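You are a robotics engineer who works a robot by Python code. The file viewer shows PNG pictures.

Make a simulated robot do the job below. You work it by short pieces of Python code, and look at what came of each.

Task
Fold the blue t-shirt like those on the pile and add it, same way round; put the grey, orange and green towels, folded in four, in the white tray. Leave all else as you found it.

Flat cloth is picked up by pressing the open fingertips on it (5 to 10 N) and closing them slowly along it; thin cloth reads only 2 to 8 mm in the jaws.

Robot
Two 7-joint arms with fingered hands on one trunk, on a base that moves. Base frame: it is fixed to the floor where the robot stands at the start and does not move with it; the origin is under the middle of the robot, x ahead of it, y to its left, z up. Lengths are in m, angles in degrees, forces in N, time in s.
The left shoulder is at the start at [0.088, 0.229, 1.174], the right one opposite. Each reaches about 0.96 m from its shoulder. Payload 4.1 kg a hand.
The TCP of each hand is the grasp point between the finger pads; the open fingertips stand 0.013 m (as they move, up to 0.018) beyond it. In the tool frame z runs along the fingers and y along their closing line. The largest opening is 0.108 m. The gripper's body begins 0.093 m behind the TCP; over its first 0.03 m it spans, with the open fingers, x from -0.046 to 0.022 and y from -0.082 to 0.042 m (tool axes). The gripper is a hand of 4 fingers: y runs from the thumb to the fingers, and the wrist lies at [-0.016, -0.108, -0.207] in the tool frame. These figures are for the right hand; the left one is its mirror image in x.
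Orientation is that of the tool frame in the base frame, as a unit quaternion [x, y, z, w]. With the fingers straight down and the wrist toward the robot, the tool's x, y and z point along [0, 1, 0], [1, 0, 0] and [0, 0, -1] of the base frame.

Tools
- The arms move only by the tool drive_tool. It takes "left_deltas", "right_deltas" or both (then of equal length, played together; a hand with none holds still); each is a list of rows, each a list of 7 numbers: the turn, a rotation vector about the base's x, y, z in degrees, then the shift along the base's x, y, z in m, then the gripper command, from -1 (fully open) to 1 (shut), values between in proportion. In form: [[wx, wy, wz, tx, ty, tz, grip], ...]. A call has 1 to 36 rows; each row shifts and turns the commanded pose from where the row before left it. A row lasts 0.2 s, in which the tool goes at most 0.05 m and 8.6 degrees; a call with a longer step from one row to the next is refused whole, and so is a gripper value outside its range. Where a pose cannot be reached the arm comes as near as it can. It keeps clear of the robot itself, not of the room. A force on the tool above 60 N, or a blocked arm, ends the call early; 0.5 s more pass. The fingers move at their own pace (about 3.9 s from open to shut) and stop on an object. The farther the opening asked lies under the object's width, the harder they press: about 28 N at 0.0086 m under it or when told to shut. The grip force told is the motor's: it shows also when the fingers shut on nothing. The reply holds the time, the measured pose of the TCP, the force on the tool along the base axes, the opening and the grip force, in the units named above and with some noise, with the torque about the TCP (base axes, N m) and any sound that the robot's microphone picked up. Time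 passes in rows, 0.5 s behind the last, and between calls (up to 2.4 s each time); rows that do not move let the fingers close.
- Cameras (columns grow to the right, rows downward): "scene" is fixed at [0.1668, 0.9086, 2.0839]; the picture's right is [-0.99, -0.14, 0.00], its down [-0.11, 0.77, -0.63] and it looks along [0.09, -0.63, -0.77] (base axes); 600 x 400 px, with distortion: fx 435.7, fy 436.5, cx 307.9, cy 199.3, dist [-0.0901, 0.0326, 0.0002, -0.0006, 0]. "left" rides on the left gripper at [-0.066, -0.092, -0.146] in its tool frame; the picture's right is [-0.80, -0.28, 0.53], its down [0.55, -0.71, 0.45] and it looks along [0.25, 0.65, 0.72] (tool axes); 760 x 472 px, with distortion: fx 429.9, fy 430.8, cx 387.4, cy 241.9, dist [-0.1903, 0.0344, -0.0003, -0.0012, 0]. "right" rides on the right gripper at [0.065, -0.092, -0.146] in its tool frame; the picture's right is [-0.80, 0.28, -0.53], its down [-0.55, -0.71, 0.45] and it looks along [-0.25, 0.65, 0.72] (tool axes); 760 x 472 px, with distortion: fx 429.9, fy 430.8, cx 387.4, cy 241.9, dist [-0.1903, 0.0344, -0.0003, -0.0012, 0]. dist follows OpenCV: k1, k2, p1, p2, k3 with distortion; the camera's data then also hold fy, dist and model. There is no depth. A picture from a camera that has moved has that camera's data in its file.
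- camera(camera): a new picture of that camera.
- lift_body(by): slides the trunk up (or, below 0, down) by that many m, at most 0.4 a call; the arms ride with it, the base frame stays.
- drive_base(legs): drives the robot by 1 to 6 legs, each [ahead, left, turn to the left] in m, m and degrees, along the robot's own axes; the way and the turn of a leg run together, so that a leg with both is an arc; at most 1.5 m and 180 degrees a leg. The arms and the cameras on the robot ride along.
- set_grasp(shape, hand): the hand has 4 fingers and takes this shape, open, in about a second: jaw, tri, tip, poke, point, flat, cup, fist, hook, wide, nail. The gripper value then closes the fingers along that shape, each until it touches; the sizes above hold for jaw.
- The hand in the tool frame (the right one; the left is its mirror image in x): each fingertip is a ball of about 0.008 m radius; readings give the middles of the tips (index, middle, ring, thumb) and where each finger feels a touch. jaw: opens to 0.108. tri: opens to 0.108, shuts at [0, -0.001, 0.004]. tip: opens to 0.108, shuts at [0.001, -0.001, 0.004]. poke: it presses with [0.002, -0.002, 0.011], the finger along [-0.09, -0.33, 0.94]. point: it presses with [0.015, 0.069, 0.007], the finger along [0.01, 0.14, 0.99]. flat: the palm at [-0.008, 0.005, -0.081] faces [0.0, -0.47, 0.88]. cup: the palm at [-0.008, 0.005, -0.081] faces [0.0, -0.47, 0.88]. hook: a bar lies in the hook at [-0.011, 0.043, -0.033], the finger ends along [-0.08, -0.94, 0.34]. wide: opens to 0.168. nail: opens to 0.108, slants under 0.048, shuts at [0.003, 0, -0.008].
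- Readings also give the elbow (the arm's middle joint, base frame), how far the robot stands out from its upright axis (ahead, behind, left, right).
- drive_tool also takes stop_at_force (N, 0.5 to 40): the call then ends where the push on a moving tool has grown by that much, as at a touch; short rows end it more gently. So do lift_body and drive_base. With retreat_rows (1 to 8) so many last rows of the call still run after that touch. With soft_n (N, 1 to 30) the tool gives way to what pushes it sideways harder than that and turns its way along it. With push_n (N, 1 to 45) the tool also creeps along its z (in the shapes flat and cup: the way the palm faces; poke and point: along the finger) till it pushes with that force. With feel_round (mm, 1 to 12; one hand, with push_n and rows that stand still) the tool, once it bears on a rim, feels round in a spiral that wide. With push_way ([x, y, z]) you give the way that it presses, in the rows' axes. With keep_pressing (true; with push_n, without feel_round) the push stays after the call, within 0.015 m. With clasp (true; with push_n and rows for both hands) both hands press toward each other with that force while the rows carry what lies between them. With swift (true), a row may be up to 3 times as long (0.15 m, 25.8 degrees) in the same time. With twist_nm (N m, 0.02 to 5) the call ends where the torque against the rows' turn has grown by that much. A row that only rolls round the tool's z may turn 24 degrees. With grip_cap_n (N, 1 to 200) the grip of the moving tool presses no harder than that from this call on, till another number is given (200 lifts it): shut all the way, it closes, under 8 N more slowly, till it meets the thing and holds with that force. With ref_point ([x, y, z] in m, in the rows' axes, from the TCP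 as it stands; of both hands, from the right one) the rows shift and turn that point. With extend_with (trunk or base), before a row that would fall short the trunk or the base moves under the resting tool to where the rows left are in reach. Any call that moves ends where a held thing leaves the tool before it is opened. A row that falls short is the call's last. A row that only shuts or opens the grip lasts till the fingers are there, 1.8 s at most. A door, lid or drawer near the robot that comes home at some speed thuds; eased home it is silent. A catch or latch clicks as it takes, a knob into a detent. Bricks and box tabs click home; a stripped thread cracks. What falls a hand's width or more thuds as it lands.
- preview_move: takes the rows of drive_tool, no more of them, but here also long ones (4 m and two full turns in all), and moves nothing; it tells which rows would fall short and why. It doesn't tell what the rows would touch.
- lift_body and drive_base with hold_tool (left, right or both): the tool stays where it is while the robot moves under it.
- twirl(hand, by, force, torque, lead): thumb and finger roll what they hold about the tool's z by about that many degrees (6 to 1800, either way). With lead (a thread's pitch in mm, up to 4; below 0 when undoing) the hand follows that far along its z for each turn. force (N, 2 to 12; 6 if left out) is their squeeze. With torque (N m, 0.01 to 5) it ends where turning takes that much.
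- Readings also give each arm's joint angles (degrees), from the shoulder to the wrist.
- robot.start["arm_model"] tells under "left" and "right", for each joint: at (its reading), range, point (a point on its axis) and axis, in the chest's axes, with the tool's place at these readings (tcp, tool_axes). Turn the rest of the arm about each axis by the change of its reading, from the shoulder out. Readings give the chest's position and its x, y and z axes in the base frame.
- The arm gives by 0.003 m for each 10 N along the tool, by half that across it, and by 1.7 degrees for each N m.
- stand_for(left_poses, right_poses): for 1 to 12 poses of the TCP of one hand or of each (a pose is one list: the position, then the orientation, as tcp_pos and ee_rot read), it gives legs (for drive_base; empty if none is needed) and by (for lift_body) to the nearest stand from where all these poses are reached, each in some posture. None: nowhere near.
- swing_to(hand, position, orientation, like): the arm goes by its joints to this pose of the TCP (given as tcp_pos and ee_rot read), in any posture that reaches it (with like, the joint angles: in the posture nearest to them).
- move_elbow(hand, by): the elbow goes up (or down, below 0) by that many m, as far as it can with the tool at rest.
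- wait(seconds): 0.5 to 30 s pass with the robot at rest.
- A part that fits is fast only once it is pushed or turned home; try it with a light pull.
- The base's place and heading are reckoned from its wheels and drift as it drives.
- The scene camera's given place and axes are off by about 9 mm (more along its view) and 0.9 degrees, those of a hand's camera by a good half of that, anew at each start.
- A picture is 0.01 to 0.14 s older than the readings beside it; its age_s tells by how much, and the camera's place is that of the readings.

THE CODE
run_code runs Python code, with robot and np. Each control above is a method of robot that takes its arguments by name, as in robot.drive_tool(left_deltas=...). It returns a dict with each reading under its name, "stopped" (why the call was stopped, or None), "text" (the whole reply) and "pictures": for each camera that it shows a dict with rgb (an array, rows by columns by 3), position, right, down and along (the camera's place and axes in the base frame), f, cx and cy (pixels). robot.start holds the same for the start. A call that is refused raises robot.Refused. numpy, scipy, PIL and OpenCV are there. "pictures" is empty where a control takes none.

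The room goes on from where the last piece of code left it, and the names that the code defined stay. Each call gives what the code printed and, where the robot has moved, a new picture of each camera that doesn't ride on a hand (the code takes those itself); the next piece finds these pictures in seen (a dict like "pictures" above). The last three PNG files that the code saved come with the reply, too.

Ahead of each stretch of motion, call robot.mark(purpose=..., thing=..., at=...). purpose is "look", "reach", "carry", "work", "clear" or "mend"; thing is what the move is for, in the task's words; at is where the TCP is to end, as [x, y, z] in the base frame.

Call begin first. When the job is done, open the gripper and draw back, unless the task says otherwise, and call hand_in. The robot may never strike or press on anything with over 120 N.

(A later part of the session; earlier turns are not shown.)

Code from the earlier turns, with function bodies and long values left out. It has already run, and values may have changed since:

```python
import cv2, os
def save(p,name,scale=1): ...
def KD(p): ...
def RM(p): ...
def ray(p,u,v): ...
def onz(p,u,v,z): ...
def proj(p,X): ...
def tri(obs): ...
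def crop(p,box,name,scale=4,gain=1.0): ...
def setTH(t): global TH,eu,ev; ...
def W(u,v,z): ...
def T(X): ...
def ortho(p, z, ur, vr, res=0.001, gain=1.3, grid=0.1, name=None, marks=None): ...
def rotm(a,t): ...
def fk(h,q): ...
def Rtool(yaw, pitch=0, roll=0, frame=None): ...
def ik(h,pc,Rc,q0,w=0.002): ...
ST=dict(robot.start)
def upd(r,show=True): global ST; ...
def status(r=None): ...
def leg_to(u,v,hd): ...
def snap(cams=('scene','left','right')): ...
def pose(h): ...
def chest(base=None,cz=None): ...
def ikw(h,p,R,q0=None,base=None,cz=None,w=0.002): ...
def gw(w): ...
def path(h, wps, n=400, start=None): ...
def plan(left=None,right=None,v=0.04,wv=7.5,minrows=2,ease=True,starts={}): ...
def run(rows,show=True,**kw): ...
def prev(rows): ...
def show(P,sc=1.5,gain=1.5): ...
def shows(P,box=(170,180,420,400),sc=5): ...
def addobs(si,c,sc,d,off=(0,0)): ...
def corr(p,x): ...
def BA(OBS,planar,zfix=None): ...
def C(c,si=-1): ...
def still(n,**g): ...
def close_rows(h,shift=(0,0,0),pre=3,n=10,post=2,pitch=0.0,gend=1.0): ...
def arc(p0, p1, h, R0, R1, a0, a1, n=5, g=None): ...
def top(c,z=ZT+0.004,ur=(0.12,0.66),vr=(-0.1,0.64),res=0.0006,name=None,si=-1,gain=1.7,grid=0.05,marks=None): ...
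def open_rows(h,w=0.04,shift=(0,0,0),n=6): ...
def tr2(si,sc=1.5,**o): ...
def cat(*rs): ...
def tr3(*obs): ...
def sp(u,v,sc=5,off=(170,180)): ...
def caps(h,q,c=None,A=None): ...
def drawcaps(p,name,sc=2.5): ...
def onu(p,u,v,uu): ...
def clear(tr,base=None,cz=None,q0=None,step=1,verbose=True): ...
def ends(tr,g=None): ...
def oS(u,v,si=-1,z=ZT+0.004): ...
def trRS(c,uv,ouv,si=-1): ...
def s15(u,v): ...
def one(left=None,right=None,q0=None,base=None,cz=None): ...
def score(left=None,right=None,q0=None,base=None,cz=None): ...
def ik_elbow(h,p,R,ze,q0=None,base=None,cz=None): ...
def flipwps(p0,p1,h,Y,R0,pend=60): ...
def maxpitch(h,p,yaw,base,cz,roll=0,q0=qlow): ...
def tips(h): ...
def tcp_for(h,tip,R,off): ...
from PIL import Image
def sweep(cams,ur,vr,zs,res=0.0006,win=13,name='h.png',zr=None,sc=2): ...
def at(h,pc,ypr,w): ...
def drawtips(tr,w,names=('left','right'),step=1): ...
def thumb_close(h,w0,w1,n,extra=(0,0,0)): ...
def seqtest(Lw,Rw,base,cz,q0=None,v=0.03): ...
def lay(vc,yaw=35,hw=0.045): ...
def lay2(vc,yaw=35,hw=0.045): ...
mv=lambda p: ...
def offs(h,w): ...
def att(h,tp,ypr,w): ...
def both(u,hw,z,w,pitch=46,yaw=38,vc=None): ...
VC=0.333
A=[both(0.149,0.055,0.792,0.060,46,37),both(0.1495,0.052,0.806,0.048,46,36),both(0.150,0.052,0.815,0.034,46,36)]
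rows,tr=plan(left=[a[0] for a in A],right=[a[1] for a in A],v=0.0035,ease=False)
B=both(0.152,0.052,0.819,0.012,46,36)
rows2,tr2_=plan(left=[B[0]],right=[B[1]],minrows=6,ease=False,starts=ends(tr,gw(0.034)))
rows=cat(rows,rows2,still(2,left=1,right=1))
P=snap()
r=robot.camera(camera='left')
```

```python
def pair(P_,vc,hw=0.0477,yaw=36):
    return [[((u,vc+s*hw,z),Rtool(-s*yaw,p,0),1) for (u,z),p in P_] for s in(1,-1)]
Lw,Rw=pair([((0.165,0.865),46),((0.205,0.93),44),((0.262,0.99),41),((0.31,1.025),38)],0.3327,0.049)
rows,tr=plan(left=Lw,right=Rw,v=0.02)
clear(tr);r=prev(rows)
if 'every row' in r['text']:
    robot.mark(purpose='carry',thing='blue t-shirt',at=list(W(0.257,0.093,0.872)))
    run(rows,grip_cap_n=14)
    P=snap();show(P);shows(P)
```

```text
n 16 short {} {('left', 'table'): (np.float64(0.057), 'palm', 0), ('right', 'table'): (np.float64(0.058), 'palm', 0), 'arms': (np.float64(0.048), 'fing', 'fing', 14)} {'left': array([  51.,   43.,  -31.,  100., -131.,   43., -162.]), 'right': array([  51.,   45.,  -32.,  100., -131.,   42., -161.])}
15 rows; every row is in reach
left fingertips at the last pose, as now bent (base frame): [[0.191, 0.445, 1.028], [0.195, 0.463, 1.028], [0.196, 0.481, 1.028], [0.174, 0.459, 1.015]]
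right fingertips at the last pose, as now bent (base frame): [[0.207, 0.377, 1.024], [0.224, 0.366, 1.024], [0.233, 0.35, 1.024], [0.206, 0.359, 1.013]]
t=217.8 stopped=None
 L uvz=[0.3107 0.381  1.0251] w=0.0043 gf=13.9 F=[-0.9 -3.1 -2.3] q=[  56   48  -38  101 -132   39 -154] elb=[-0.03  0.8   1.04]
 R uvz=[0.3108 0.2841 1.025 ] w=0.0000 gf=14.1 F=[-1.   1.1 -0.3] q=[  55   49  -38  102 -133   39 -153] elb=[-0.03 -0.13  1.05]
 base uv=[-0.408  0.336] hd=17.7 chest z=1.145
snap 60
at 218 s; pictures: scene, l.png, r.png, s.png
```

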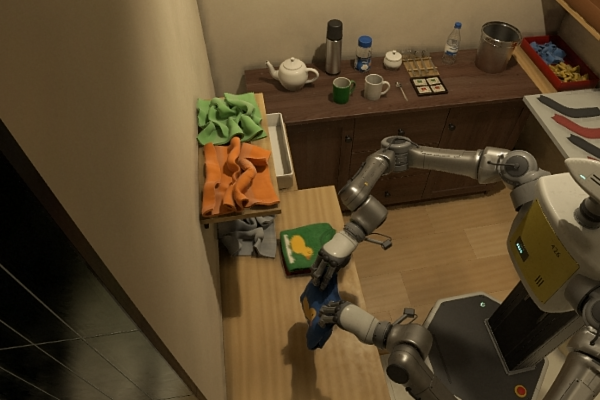

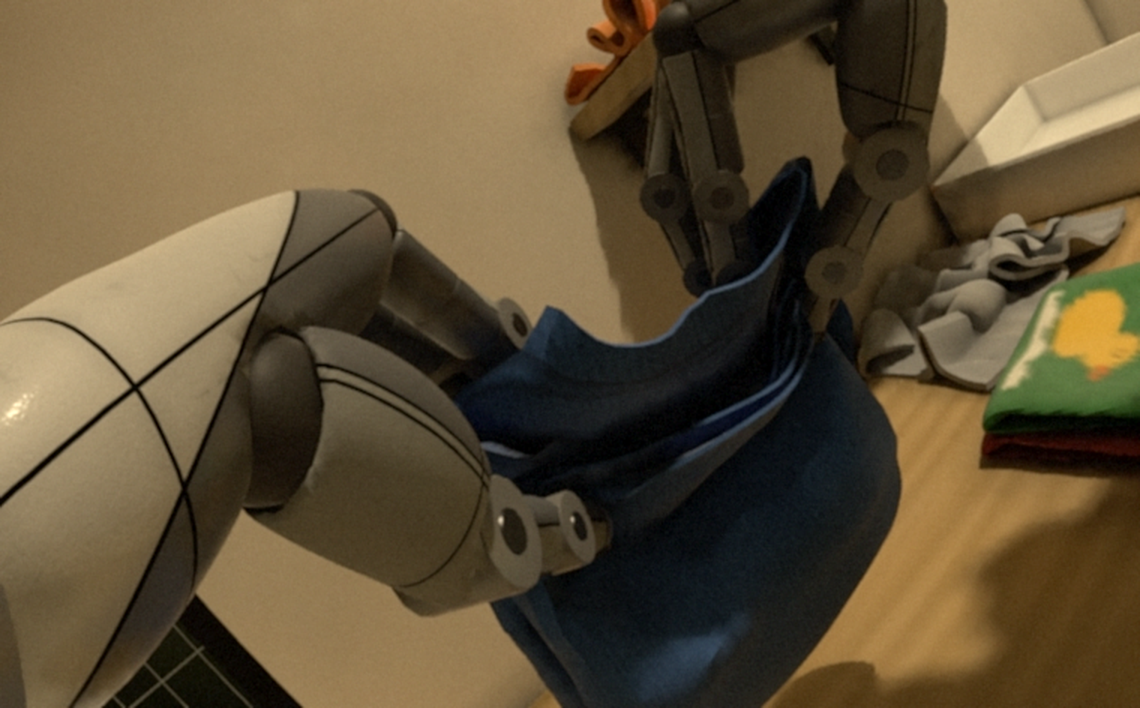

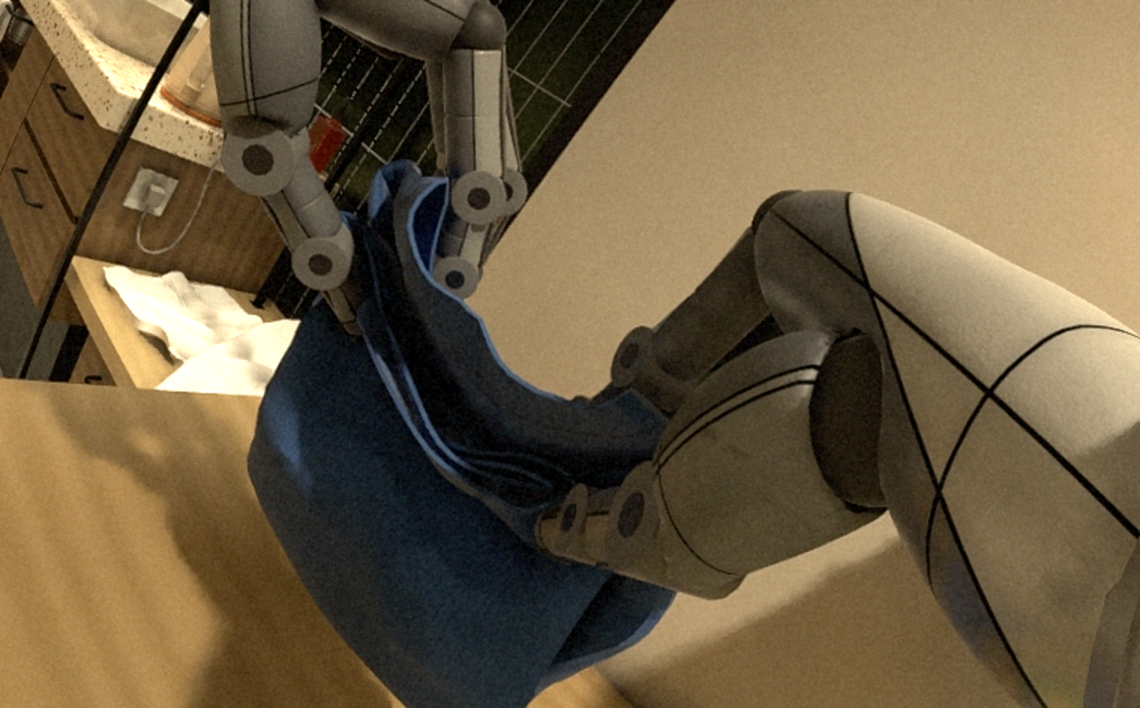

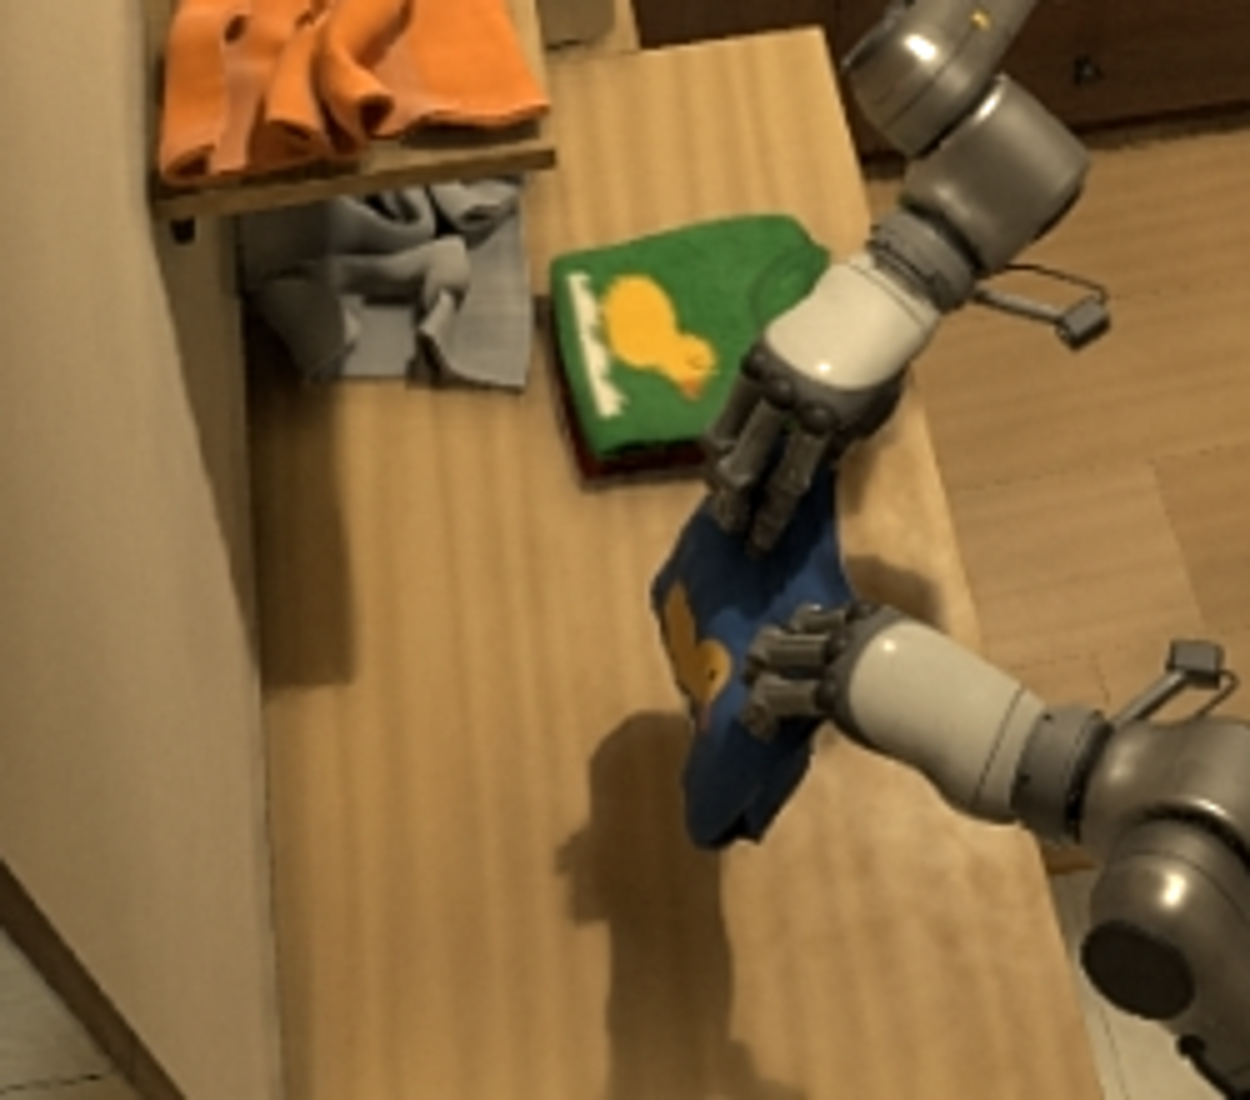

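```python
for px in [(655,600),(690,830),(750,840)]:
    print([T(onz(C('scene',-1),170+px[0]/5,180+px[1]/5,z)).round(3).tolist() for z in (0.88,0.92)])
b=T(np.r_[ST['robot x, y, heading'][:2],0]);print(b)
r=robot.drive_base(legs=[leg_to(b[0],b[1]-0.288,17.6)]);upd(r)
P=snap();show(P);shows(P)
```

```text
[[0.366, 0.258, 0.88], [0.368, 0.277, 0.92]]
[[0.369, 0.401, 0.88], [0.371, 0.415, 0.92]]
[[0.336, 0.413, 0.88], [0.34, 0.426, 0.92]]
[-0.4084  0.336   0.    ]
t=221.2 stopped=None
 L uvz=[0.3106 0.088  1.0242] w=0.0043 gf=14.2 F=[-1.3 -3.  -1.7] q=[  56   48  -38  101 -132   39 -154] elb=[-0.02  0.5   1.04]
 R uvz=[ 0.3104 -0.009   1.0243] w=0.0000 gf=14.3 F=[-1.   2.8  1.5] q=[  55   49  -38  102 -133   39 -153] elb=[-0.03 -0.42  1.05]
 base uv=[-0.405  0.046] hd=17.5 chest z=1.145
snap 61
at 221 s; pictures: scene, l.png, r.png, s.png
```

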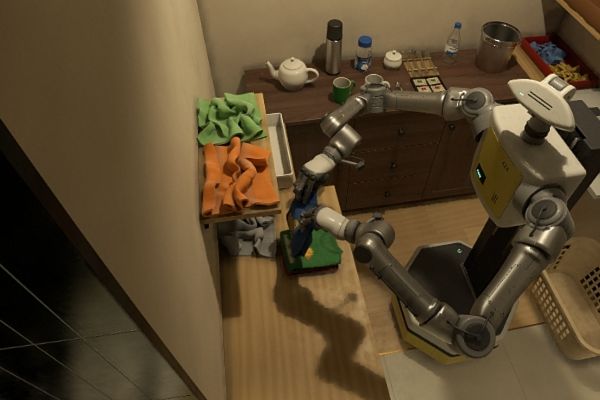

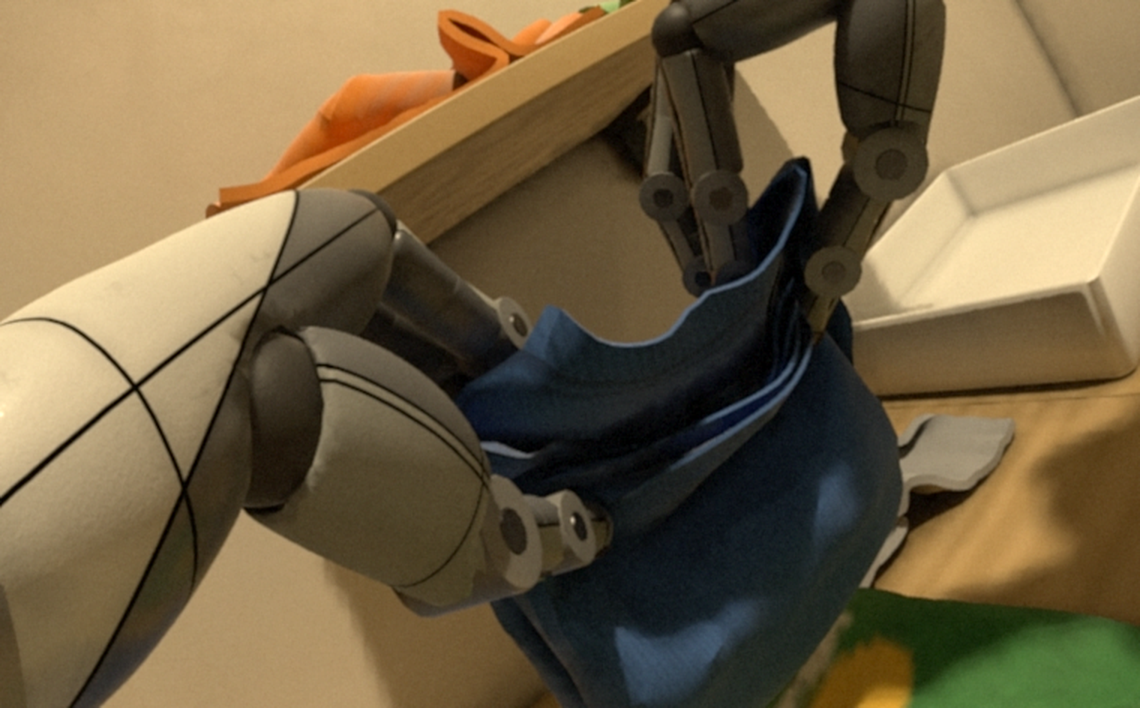

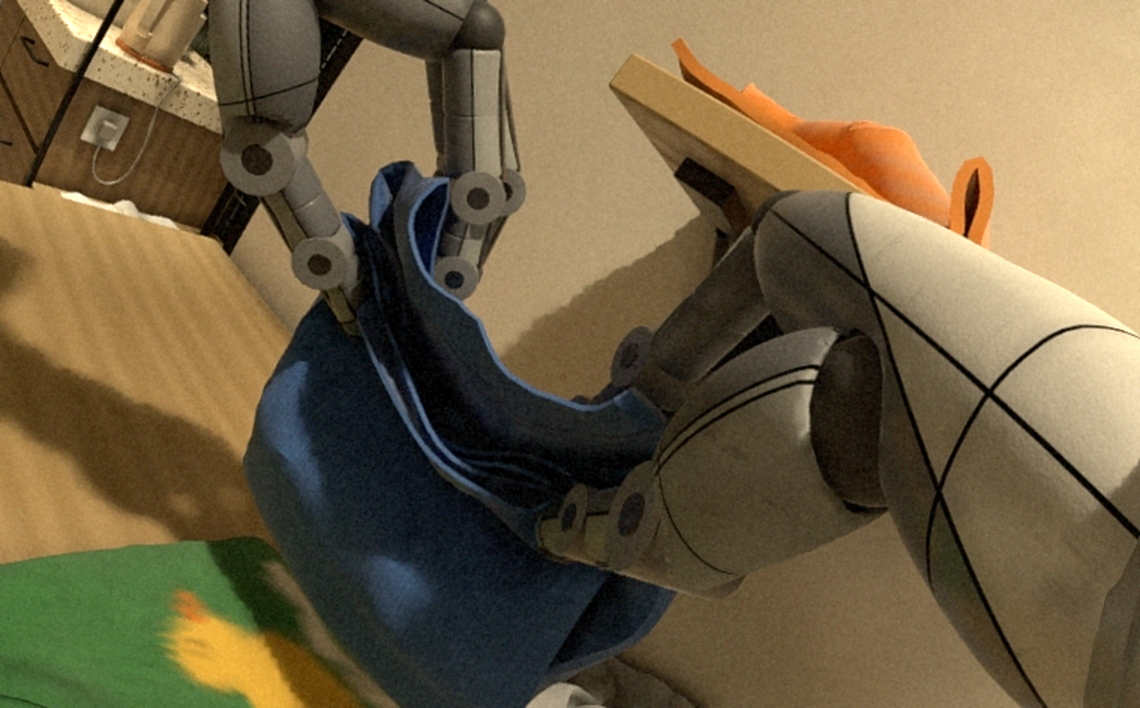

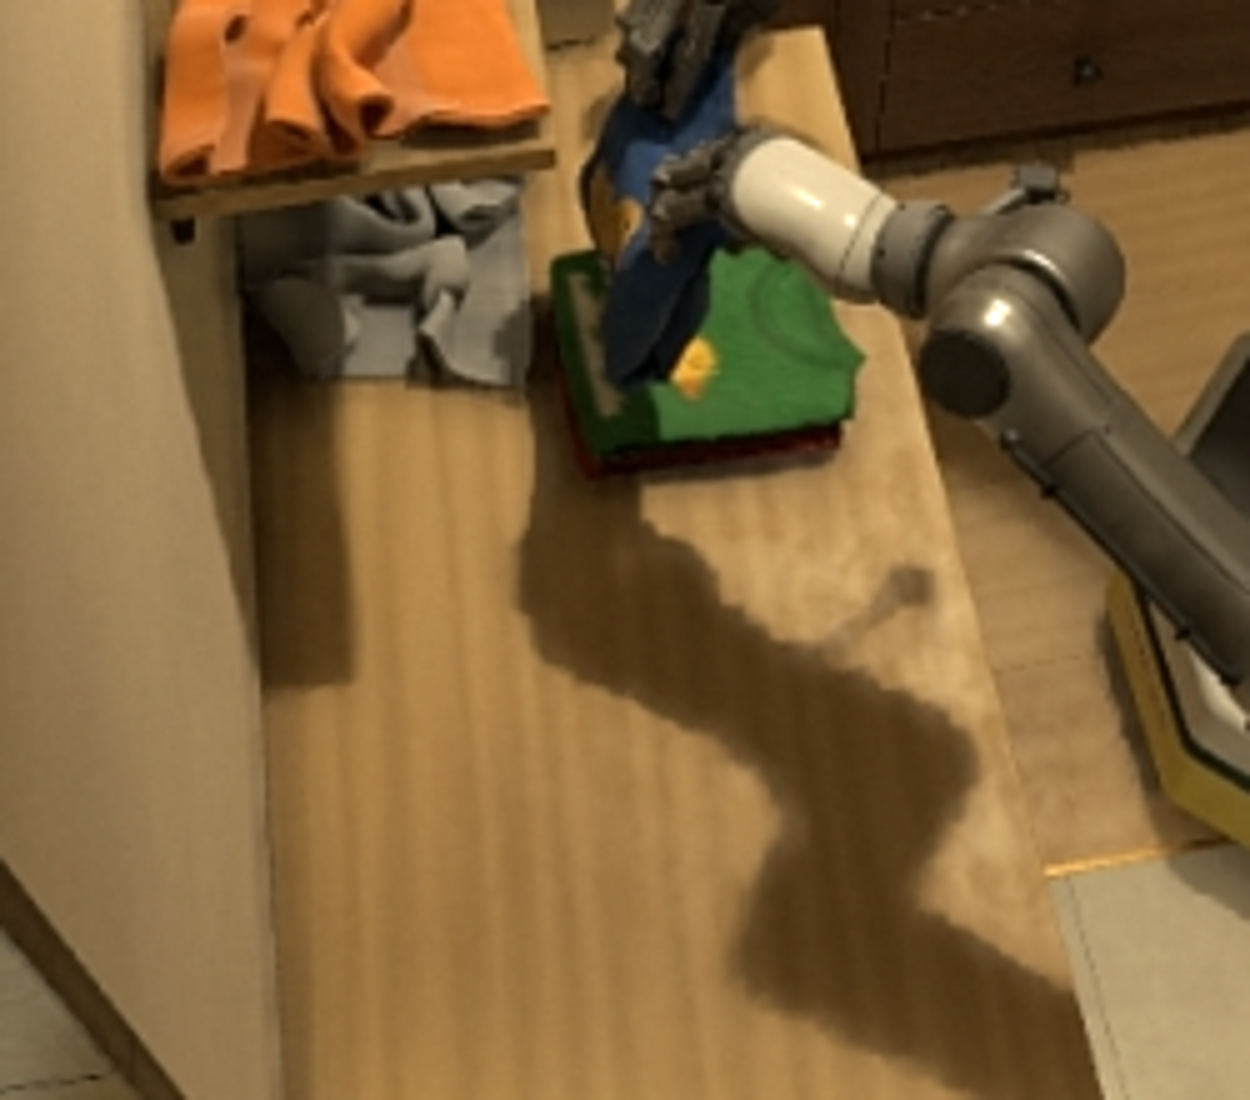

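```python
for c,pxs in [('right',[(0,563),(130,546),(255,537)]),('left',[(862,590),(1000,603),(1135,624)])]:
    print(c,[T(onz(C(c,-1),x/1.5,y/1.5,0.848)).round(3).tolist() for x,y in pxs])
def chk(name='s.png',box=(200,150,420,330),sc=5):
    p=C('scene',-1);im=np.clip(np.asarray(p['rgb']).astype(float)*1.4,0,255).astype(np.uint8)[box[1]:box[3],box[0]:box[2]]
    im=cv2.resize(im,None,fx=sc,fy=sc,interpolation=cv2.INTER_CUBIC)
    for h in('left','right'):
        c,A=chest();pts=[W(*t) for t in tips(h)]+[x[1] for x in caps(h,ST[h+'_joint angles'],c,A) if x[0]=='cam']
        for q in proj(p,np.array(pts)): cv2.circle(im,(int((q[0]+.5-box[0])*sc),int((q[1]+.5-box[1])*sc)),4,(255,0,255),-1)
    Image.fromarray(im).save(name)
chk()
```

```text
right [[0.245, 0.136, 0.848], [0.305, 0.137, 0.848], [0.377, 0.131, 0.848]]
left [[0.382, -0.02, 0.848], [0.305, -0.03, 0.848], [0.244, -0.032, 0.848]]
at 221 s; pictures: s.png
```

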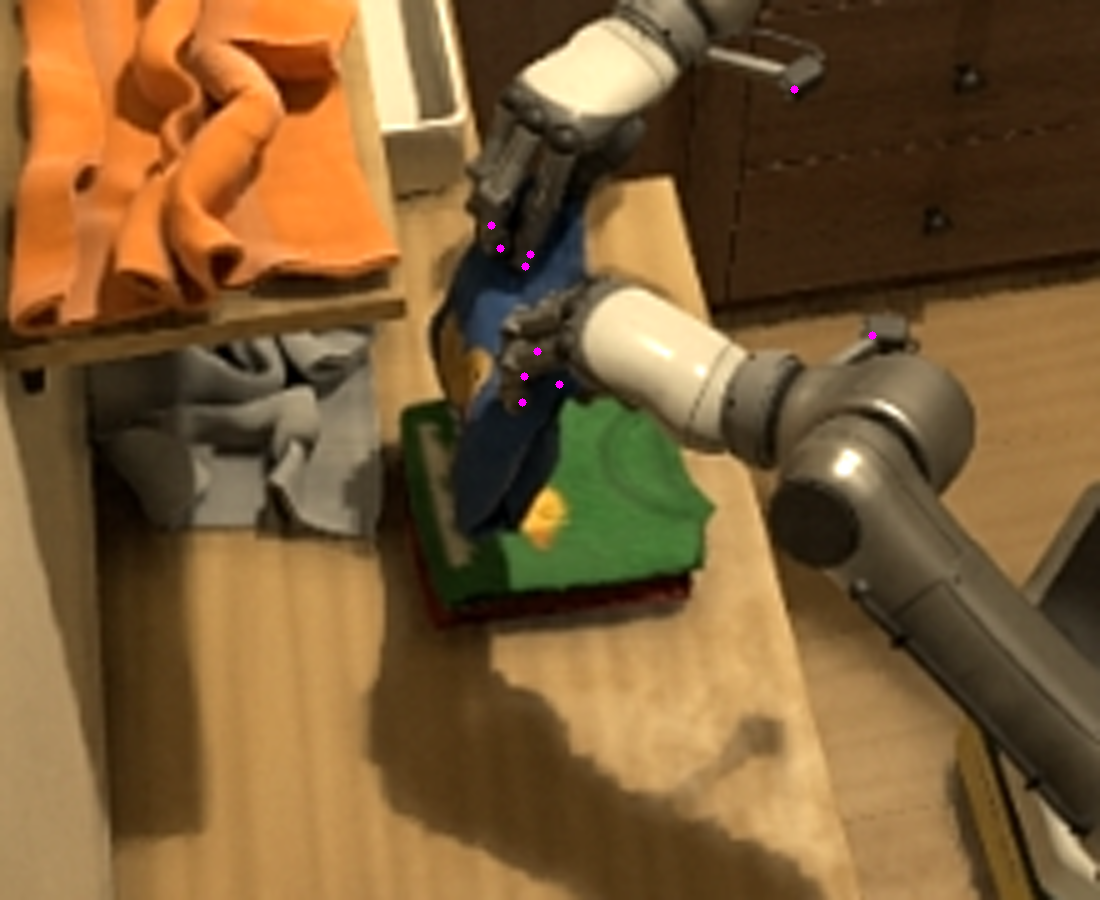

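```python
Lw,Rw=pair([((0.338,1.012),39),((0.345,0.982),41),((0.322,0.955),44),((0.295,0.93),47)],0.046,0.0485)
rows,tr=plan(left=Lw,right=Rw,v=0.013)
clear(tr);r=prev(rows)
if 'every row' in r['text']:
    run(rows,grip_cap_n=14)
    P=snap();show(P);top('scene',z=0.86,ur=(0.12,0.48),vr=(-0.12,0.24),res=0.0004,gain=1.6)
```

```text
n 14 short {} {('left', 'shelf'): (np.float64(0.054), 'fing', 3), ('right', 'shelf'): (np.float64(0.054), 'fing', 3), 'arms': (np.float64(0.047), 'fing', 'fing', 0)} {'left': array([  38.,   42.,  -33.,  102., -147.,   25., -156.]), 'right': array([  39.,   42.,  -34.,  102., -147.,   24., -156.])}
13 rows; every row is in reach
left fingertips at the last pose, as now bent (base frame): [[0.261, 0.167, 0.935], [0.266, 0.185, 0.934], [0.265, 0.203, 0.933], [0.248, 0.179, 0.921]]
right fingertips at the last pose, as now bent (base frame): [[0.279, 0.1, 0.931], [0.295, 0.088, 0.932], [0.304, 0.071, 0.931], [0.279, 0.083, 0.918]]
t=224.6 stopped=None
 L uvz=[0.2946 0.0942 0.9299] w=0.0031 gf=6.4 F=[-3.2 -1.9 -2.6] q=[  39   44  -35  103 -150   25 -152] elb=[-0.08  0.51  0.95]
 R uvz=[ 0.2952 -0.0026  0.9301] w=0.0000 gf=14.7 F=[0.7 0.5 2.7] q=[  40   44  -36  103 -150   24 -151] elb=[-0.08 -0.41  0.95]
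 base uv=[-0.405  0.046] hd=17.5 chest z=1.146
snap 62
at 225 s; pictures: scene, l.png, r.png, top_scene.png
```

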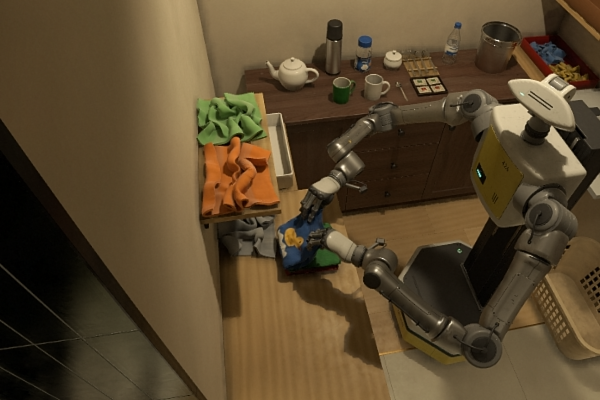

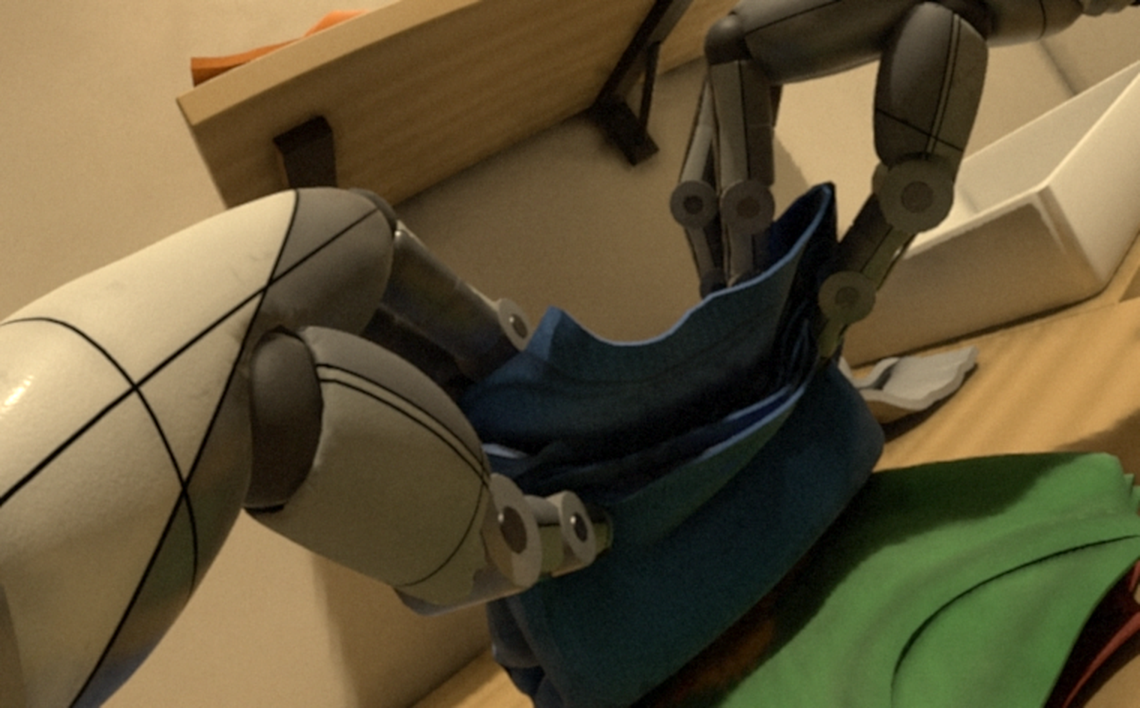

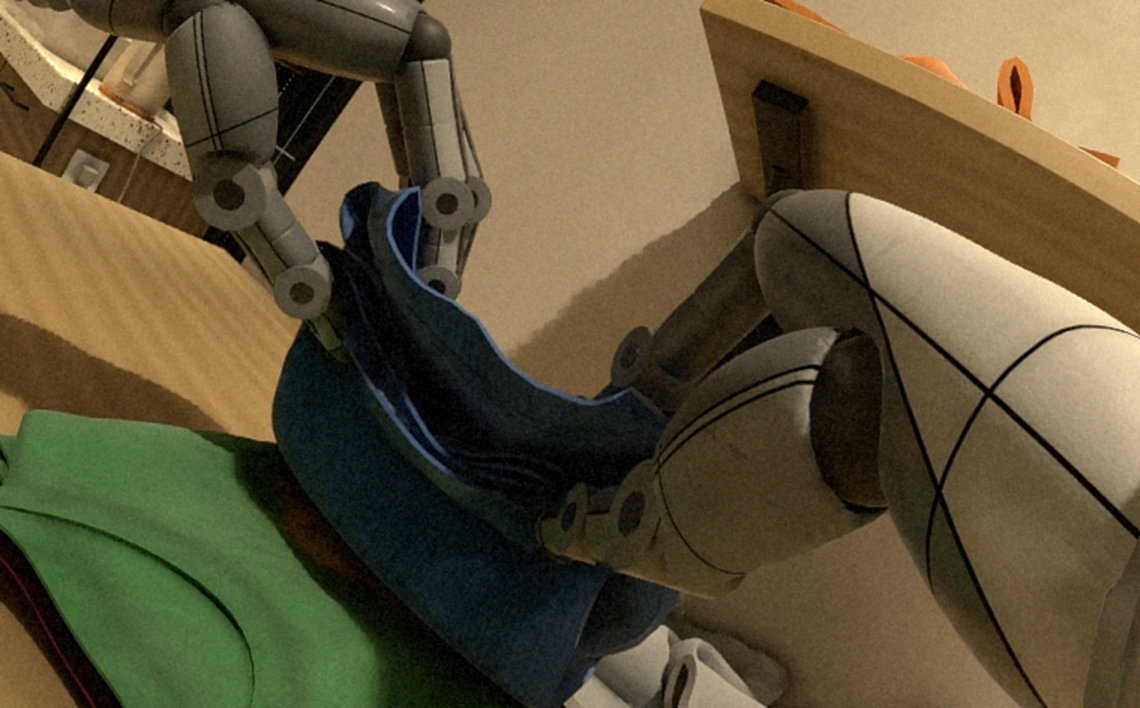

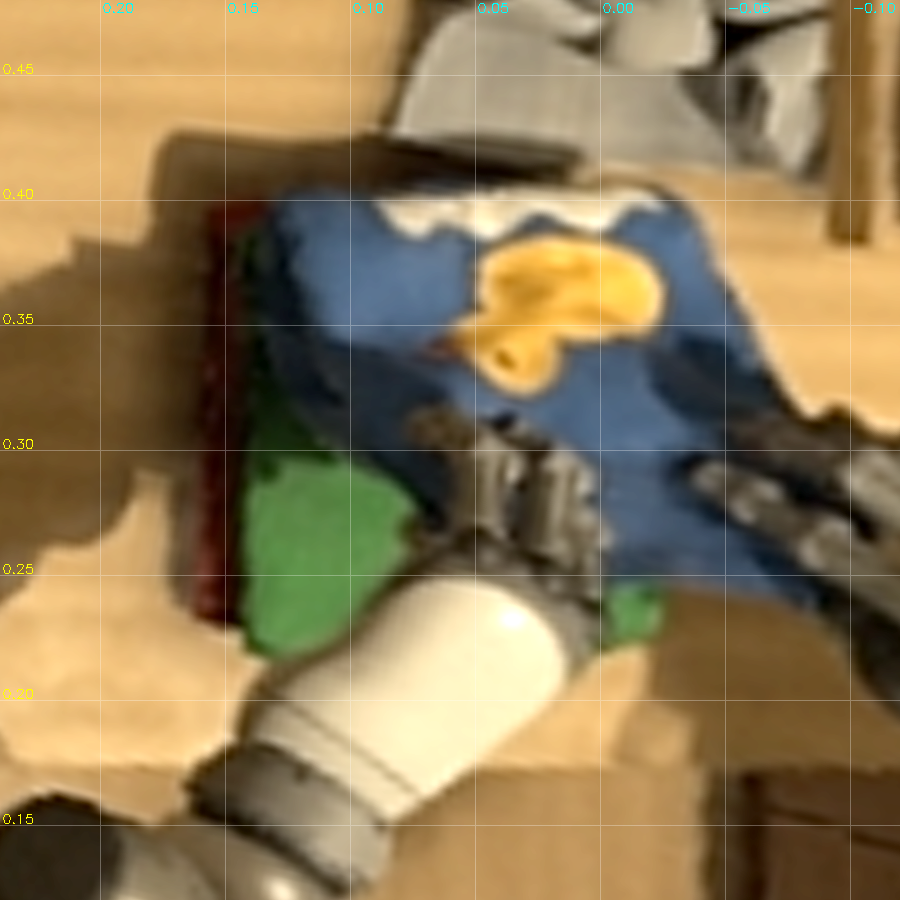

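```python
Lw,Rw=pair([((0.272,0.902),47),((0.254,0.876),46)],0.046,0.0485)
rows,tr=plan(left=Lw,right=Rw,v=0.011)
clear(tr);r=prev(rows)
run(rows,grip_cap_n=14)
P=snap();show(P);top('scene',z=0.865,ur=(0.12,0.48),vr=(-0.12,0.24),res=0.0004,gain=1.6);print(tips('left'),tips('right'))
```

```text
n 9 short {} {('left', 'pile'): (np.float64(0.053), 'palm', 8), ('right', 'pile'): (np.float64(0.055), 'palm', 8), 'arms': (np.float64(0.054), 'fing', 'fing', 6)} {'left': array([  31.,   41.,  -34.,  107., -155.,   24., -152.]), 'right': array([  31.,   41.,  -35.,  107., -156.,   24., -152.])}
8 rows; every row is in reach
left fingertips at the last pose, as now bent (base frame): [[0.223, 0.155, 0.881], [0.227, 0.173, 0.88], [0.226, 0.192, 0.878], [0.209, 0.168, 0.866]]
right fingertips at the last pose, as now bent (base frame): [[0.239, 0.087, 0.877], [0.256, 0.076, 0.878], [0.264, 0.059, 0.877], [0.239, 0.07, 0.864]]
t=226.8 stopped=None
 L uvz=[0.2538 0.0943 0.8765] w=0.0031 gf=6.0 F=[-2.2 -3.  -4. ] q=[  30   41  -33  108 -157   24 -152] elb=[-0.13  0.5   0.91]
 R uvz=[ 0.253  -0.0023  0.8764] w=0.0000 gf=14.1 F=[-0.2  2.4  3.7] q=[  31   41  -34  108 -156   24 -151] elb=[-0.12 -0.41  0.91]
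 base uv=[-0.405  0.046] hd=17.5 chest z=1.146
snap 63
[array([0.258 , 0.0798, 0.8818]), array([0.2686, 0.0959, 0.8806]), array([0.2727, 0.1144, 0.8782]), array([0.2492, 0.0963, 0.866 ])] [array([0.2542, 0.0114, 0.8772]), array([ 0.267 , -0.005 ,  0.8777]), array([ 0.27  , -0.0236,  0.8767]), array([ 0.2495, -0.005 ,  0.8639])]
at 227 s; pictures: scene, l.png, r.png, top_scene.png
```

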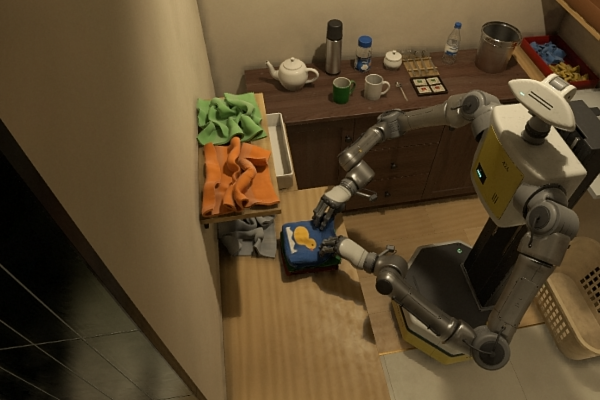

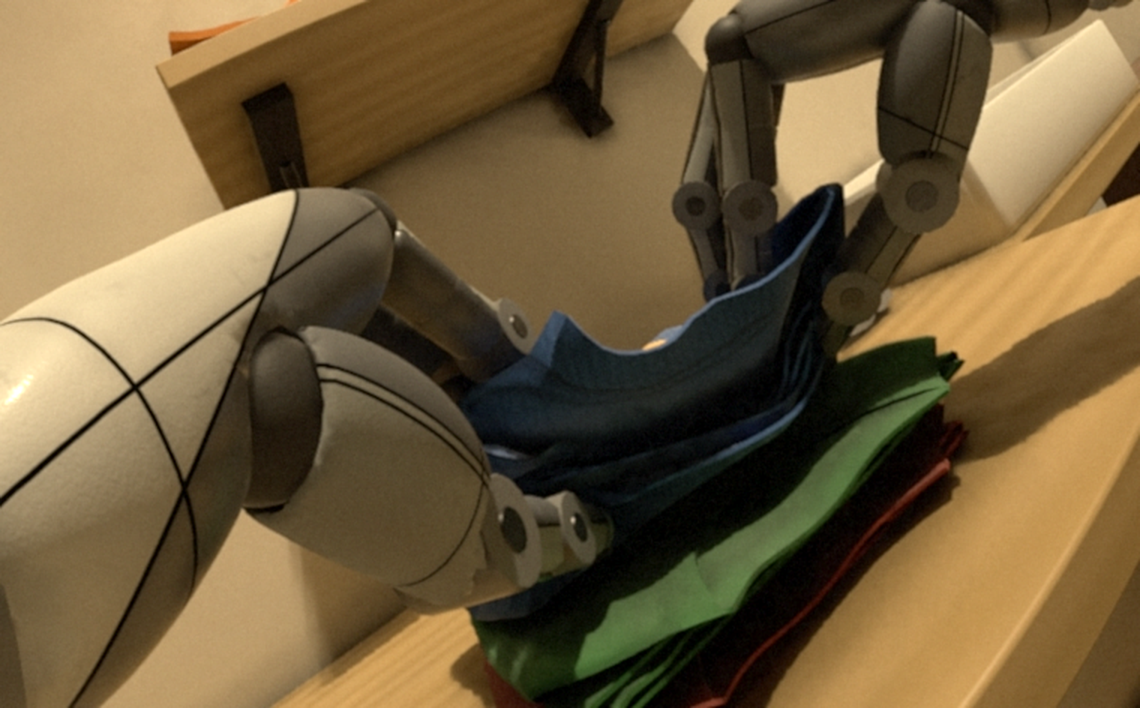

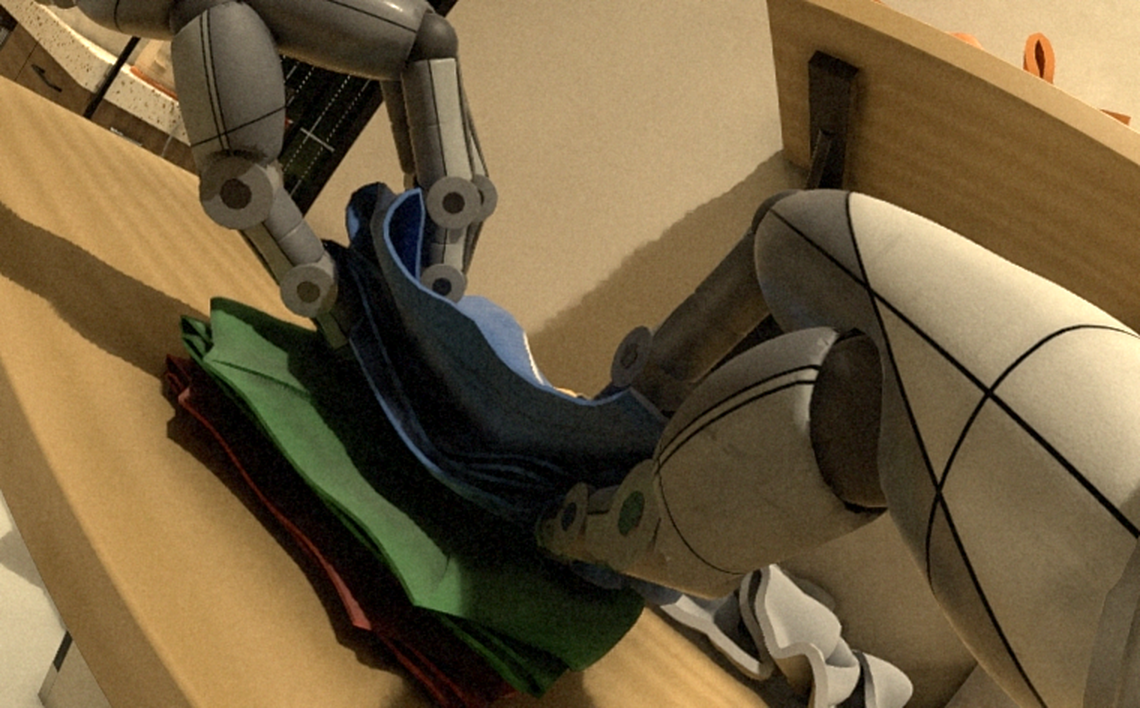

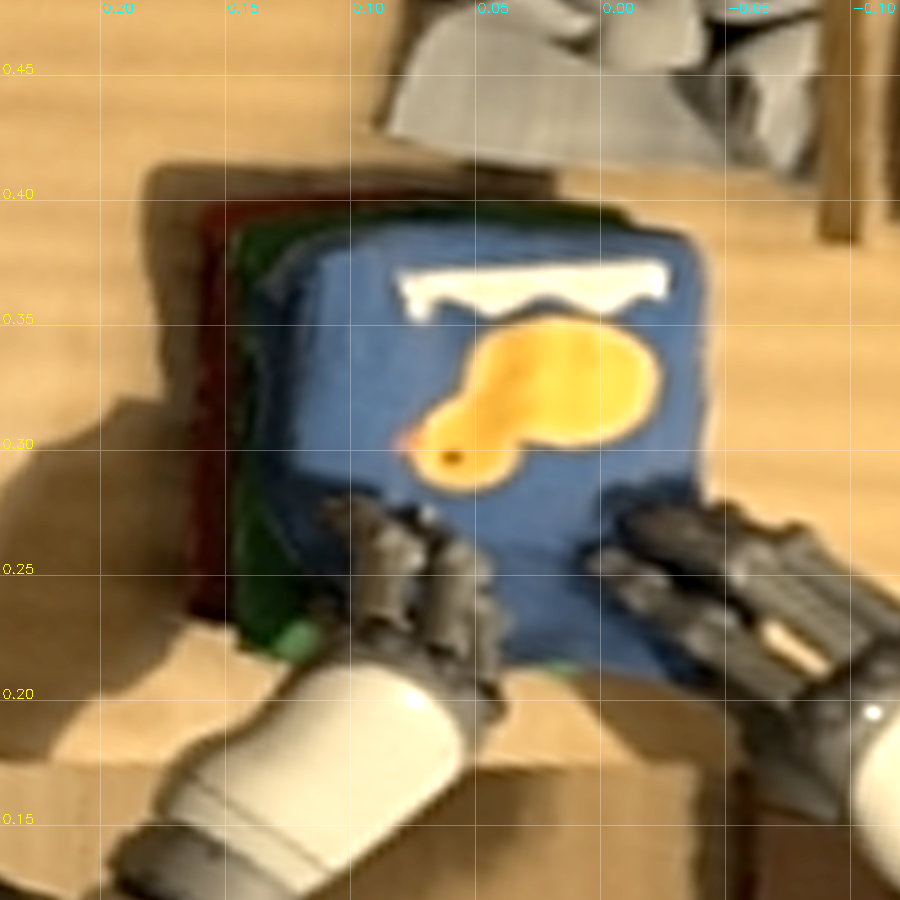

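```python
VC=0.046
A=[both(0.2495,0.0505,0.865,0.012,46,36),both(0.248,0.0515,0.865,0.036,46,36)]
rows,tr=plan(left=[a[0][:2]+(gw(w_),) for a,w_ in zip(A,(0.016,0.036))],right=[a[1][:2]+(gw(w_),) for a,w_ in zip(A,(0.016,0.036))],minrows=6,ease=False)
B=[both(0.225,0.060,0.864,0.036,45,36),both(0.185,0.070,0.864,0.036,42,36),both(0.125,0.075,0.875,0.036,34,36)]
rows2,tr2_=plan(left=[b[0] for b in B],right=[b[1] for b in B],v=0.012,starts=ends(tr,gw(0.036)))
rows=cat(rows,still(2,left=gw(0.036),right=gw(0.036)),rows2)
qs=clear(tr);clear(tr2_,q0=qs);r=prev(rows)
if 'every row' in r['text']:
    robot.mark(purpose='clear',thing='blue t-shirt',at=list(W(*B[-1][0][0])))
    run(rows)
    P=snap();show(P);top('scene',z=0.865,ur=(0.12,0.48),vr=(-0.12,0.24),res=0.0004,gain=1.6)
```

```text
n 7 short {} {('left', 'pile'): (np.float64(0.052), 'palm', 0), ('right', 'pile'): (np.float64(0.055), 'palm', 0), 'arms': (np.float64(0.039), 'fing', 'fing', 6)} {'left': array([  32.,   41.,  -34.,  106., -155.,   25., -152.]), 'right': array([  33.,   41.,  -35.,  106., -156.,   25., -151.])}
n 13 short {} {'arms': (np.float64(0.039), 'fing', 'fing', 0)} {'left': array([  26.,   47.,  -30.,  128., -151.,   48., -149.]), 'right': array([  27.,   47.,  -31.,  128., -152.,   48., -149.])}
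20 rows; every row is in reach
left fingertips at the last pose, as now bent (base frame): [[0.111, 0.133, 0.893], [0.115, 0.152, 0.892], [0.114, 0.17, 0.892], [0.094, 0.147, 0.882]]
right fingertips at the last pose, as now bent (base frame): [[0.136, 0.04, 0.89], [0.153, 0.029, 0.89], [0.161, 0.011, 0.892], [0.134, 0.021, 0.88]]
t=234.0 stopped=None
 L uvz=[0.1405 0.1086 0.8913] w=0.0347 gf=0.1 F=[-1.5 -0.3 -2.9] q=[  26   47  -30  129 -151   49 -149] elb=[-0.15  0.54  0.92]
 R uvz=[ 0.1403 -0.0163  0.8908] w=0.0333 gf=0.1 F=[0.9 0.7 0.5] q=[  27   47  -31  129 -152   49 -149] elb=[-0.15 -0.45  0.92]
 base uv=[-0.405  0.046] hd=17.5 chest z=1.145
snap 64
at 234 s; pictures: scene, l.png, r.png, top_scene.png
```

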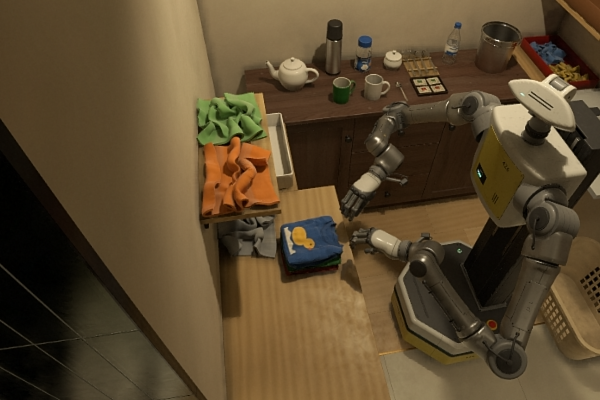

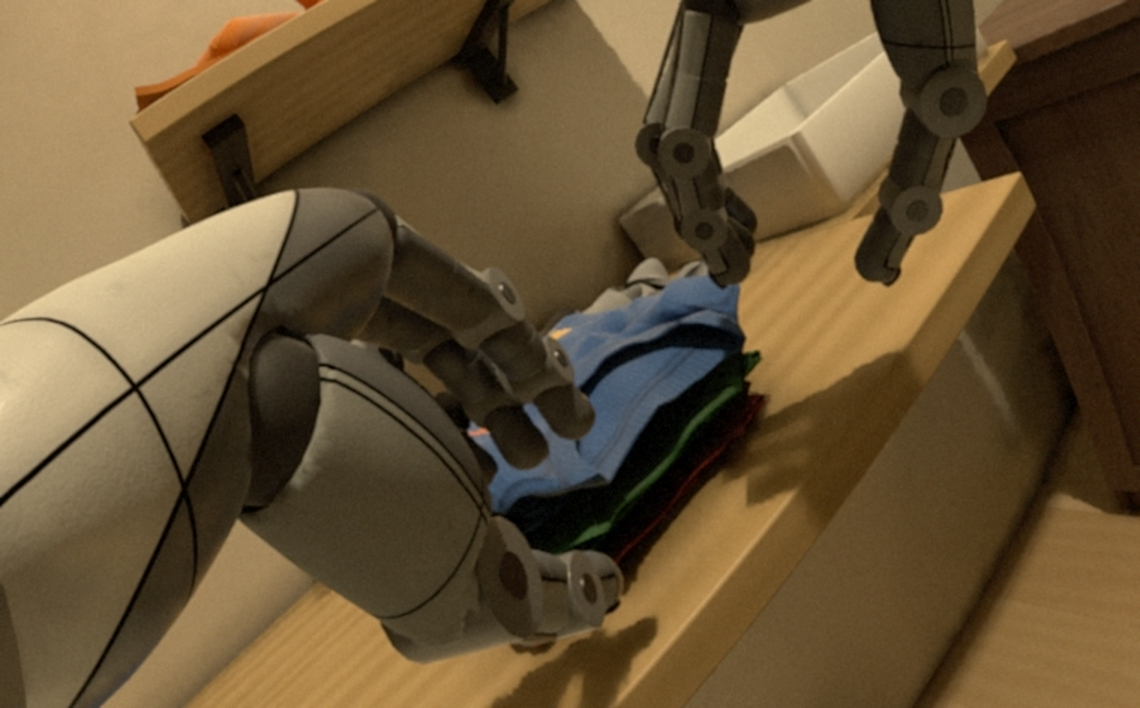

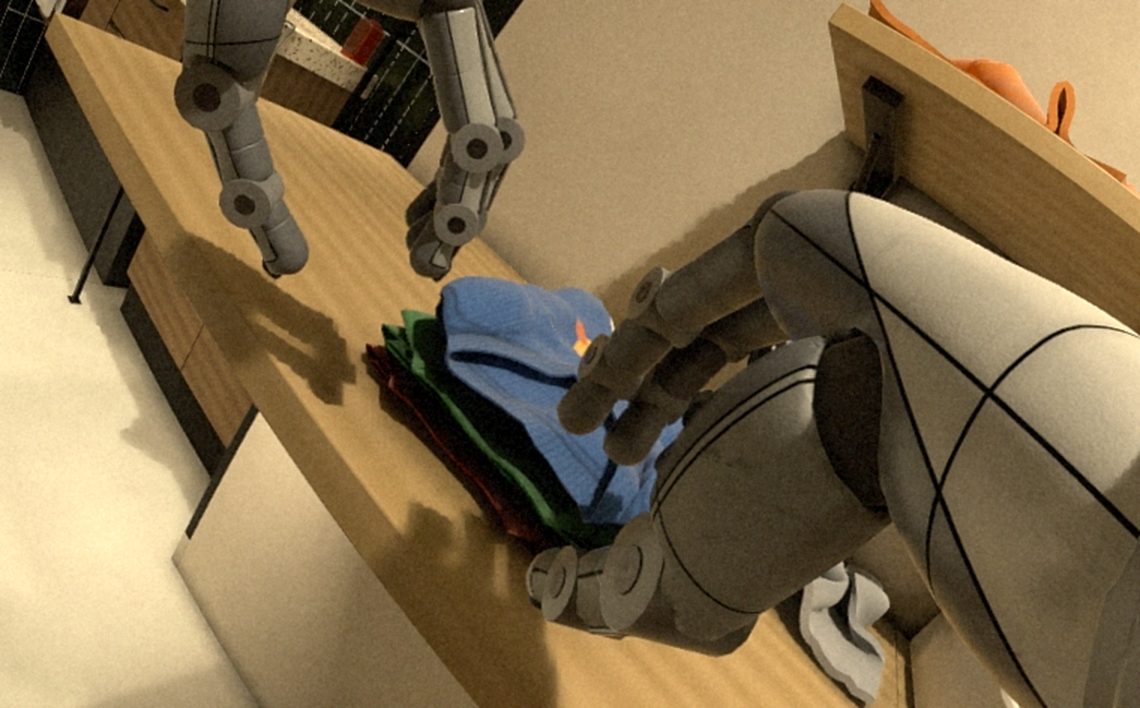

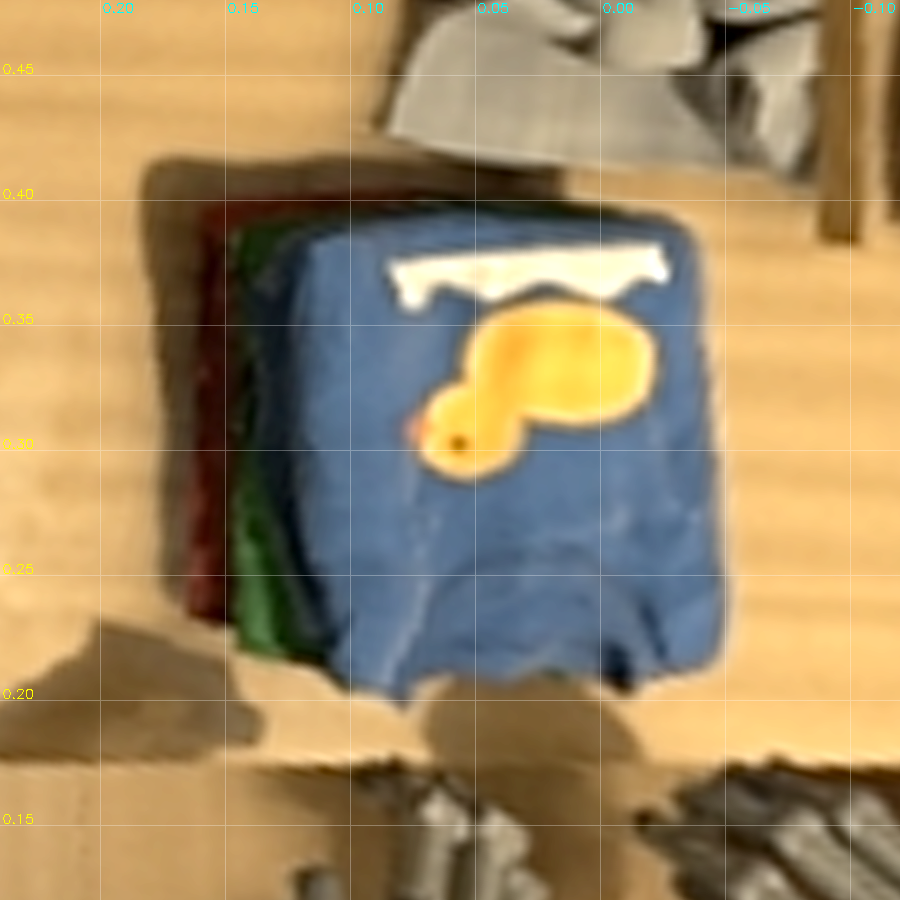

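```python
tr2(-1,L=(480,432),R=(580,335))
tr2(-1,L=(608,483),R=(447,368))
tr2(-1,L=(742,348),R=(584,521))
tr2(-1,L=(505,485),R=(455,283))
def s_px(u,v,z): return proj(C('scene',-1),W(u,v,z))[0]
# duck eye and wave seen by the scene camera before/after -> height from parallax
crop(P['left'],(290,150,530,400),'l.png',4.5,2.2)
crop(P['right'],(230,160,470,390),'r.png',4.5,2.2)
crop(P['scene'],(200,190,360,290),'s.png',7,1.5)
```

```text
[0.3068 0.0864 0.8828] [0.0009, 0.0009]
[0.1988 0.0805 0.8571] [0.0012, 0.0012]
[ 0.2013 -0.0081  0.8538] [0.0008, 0.0008]
[0.2094 0.1098 0.8832] [0.0007, 0.0007]
at 234 s; pictures: l.png, r.png, s.png
```

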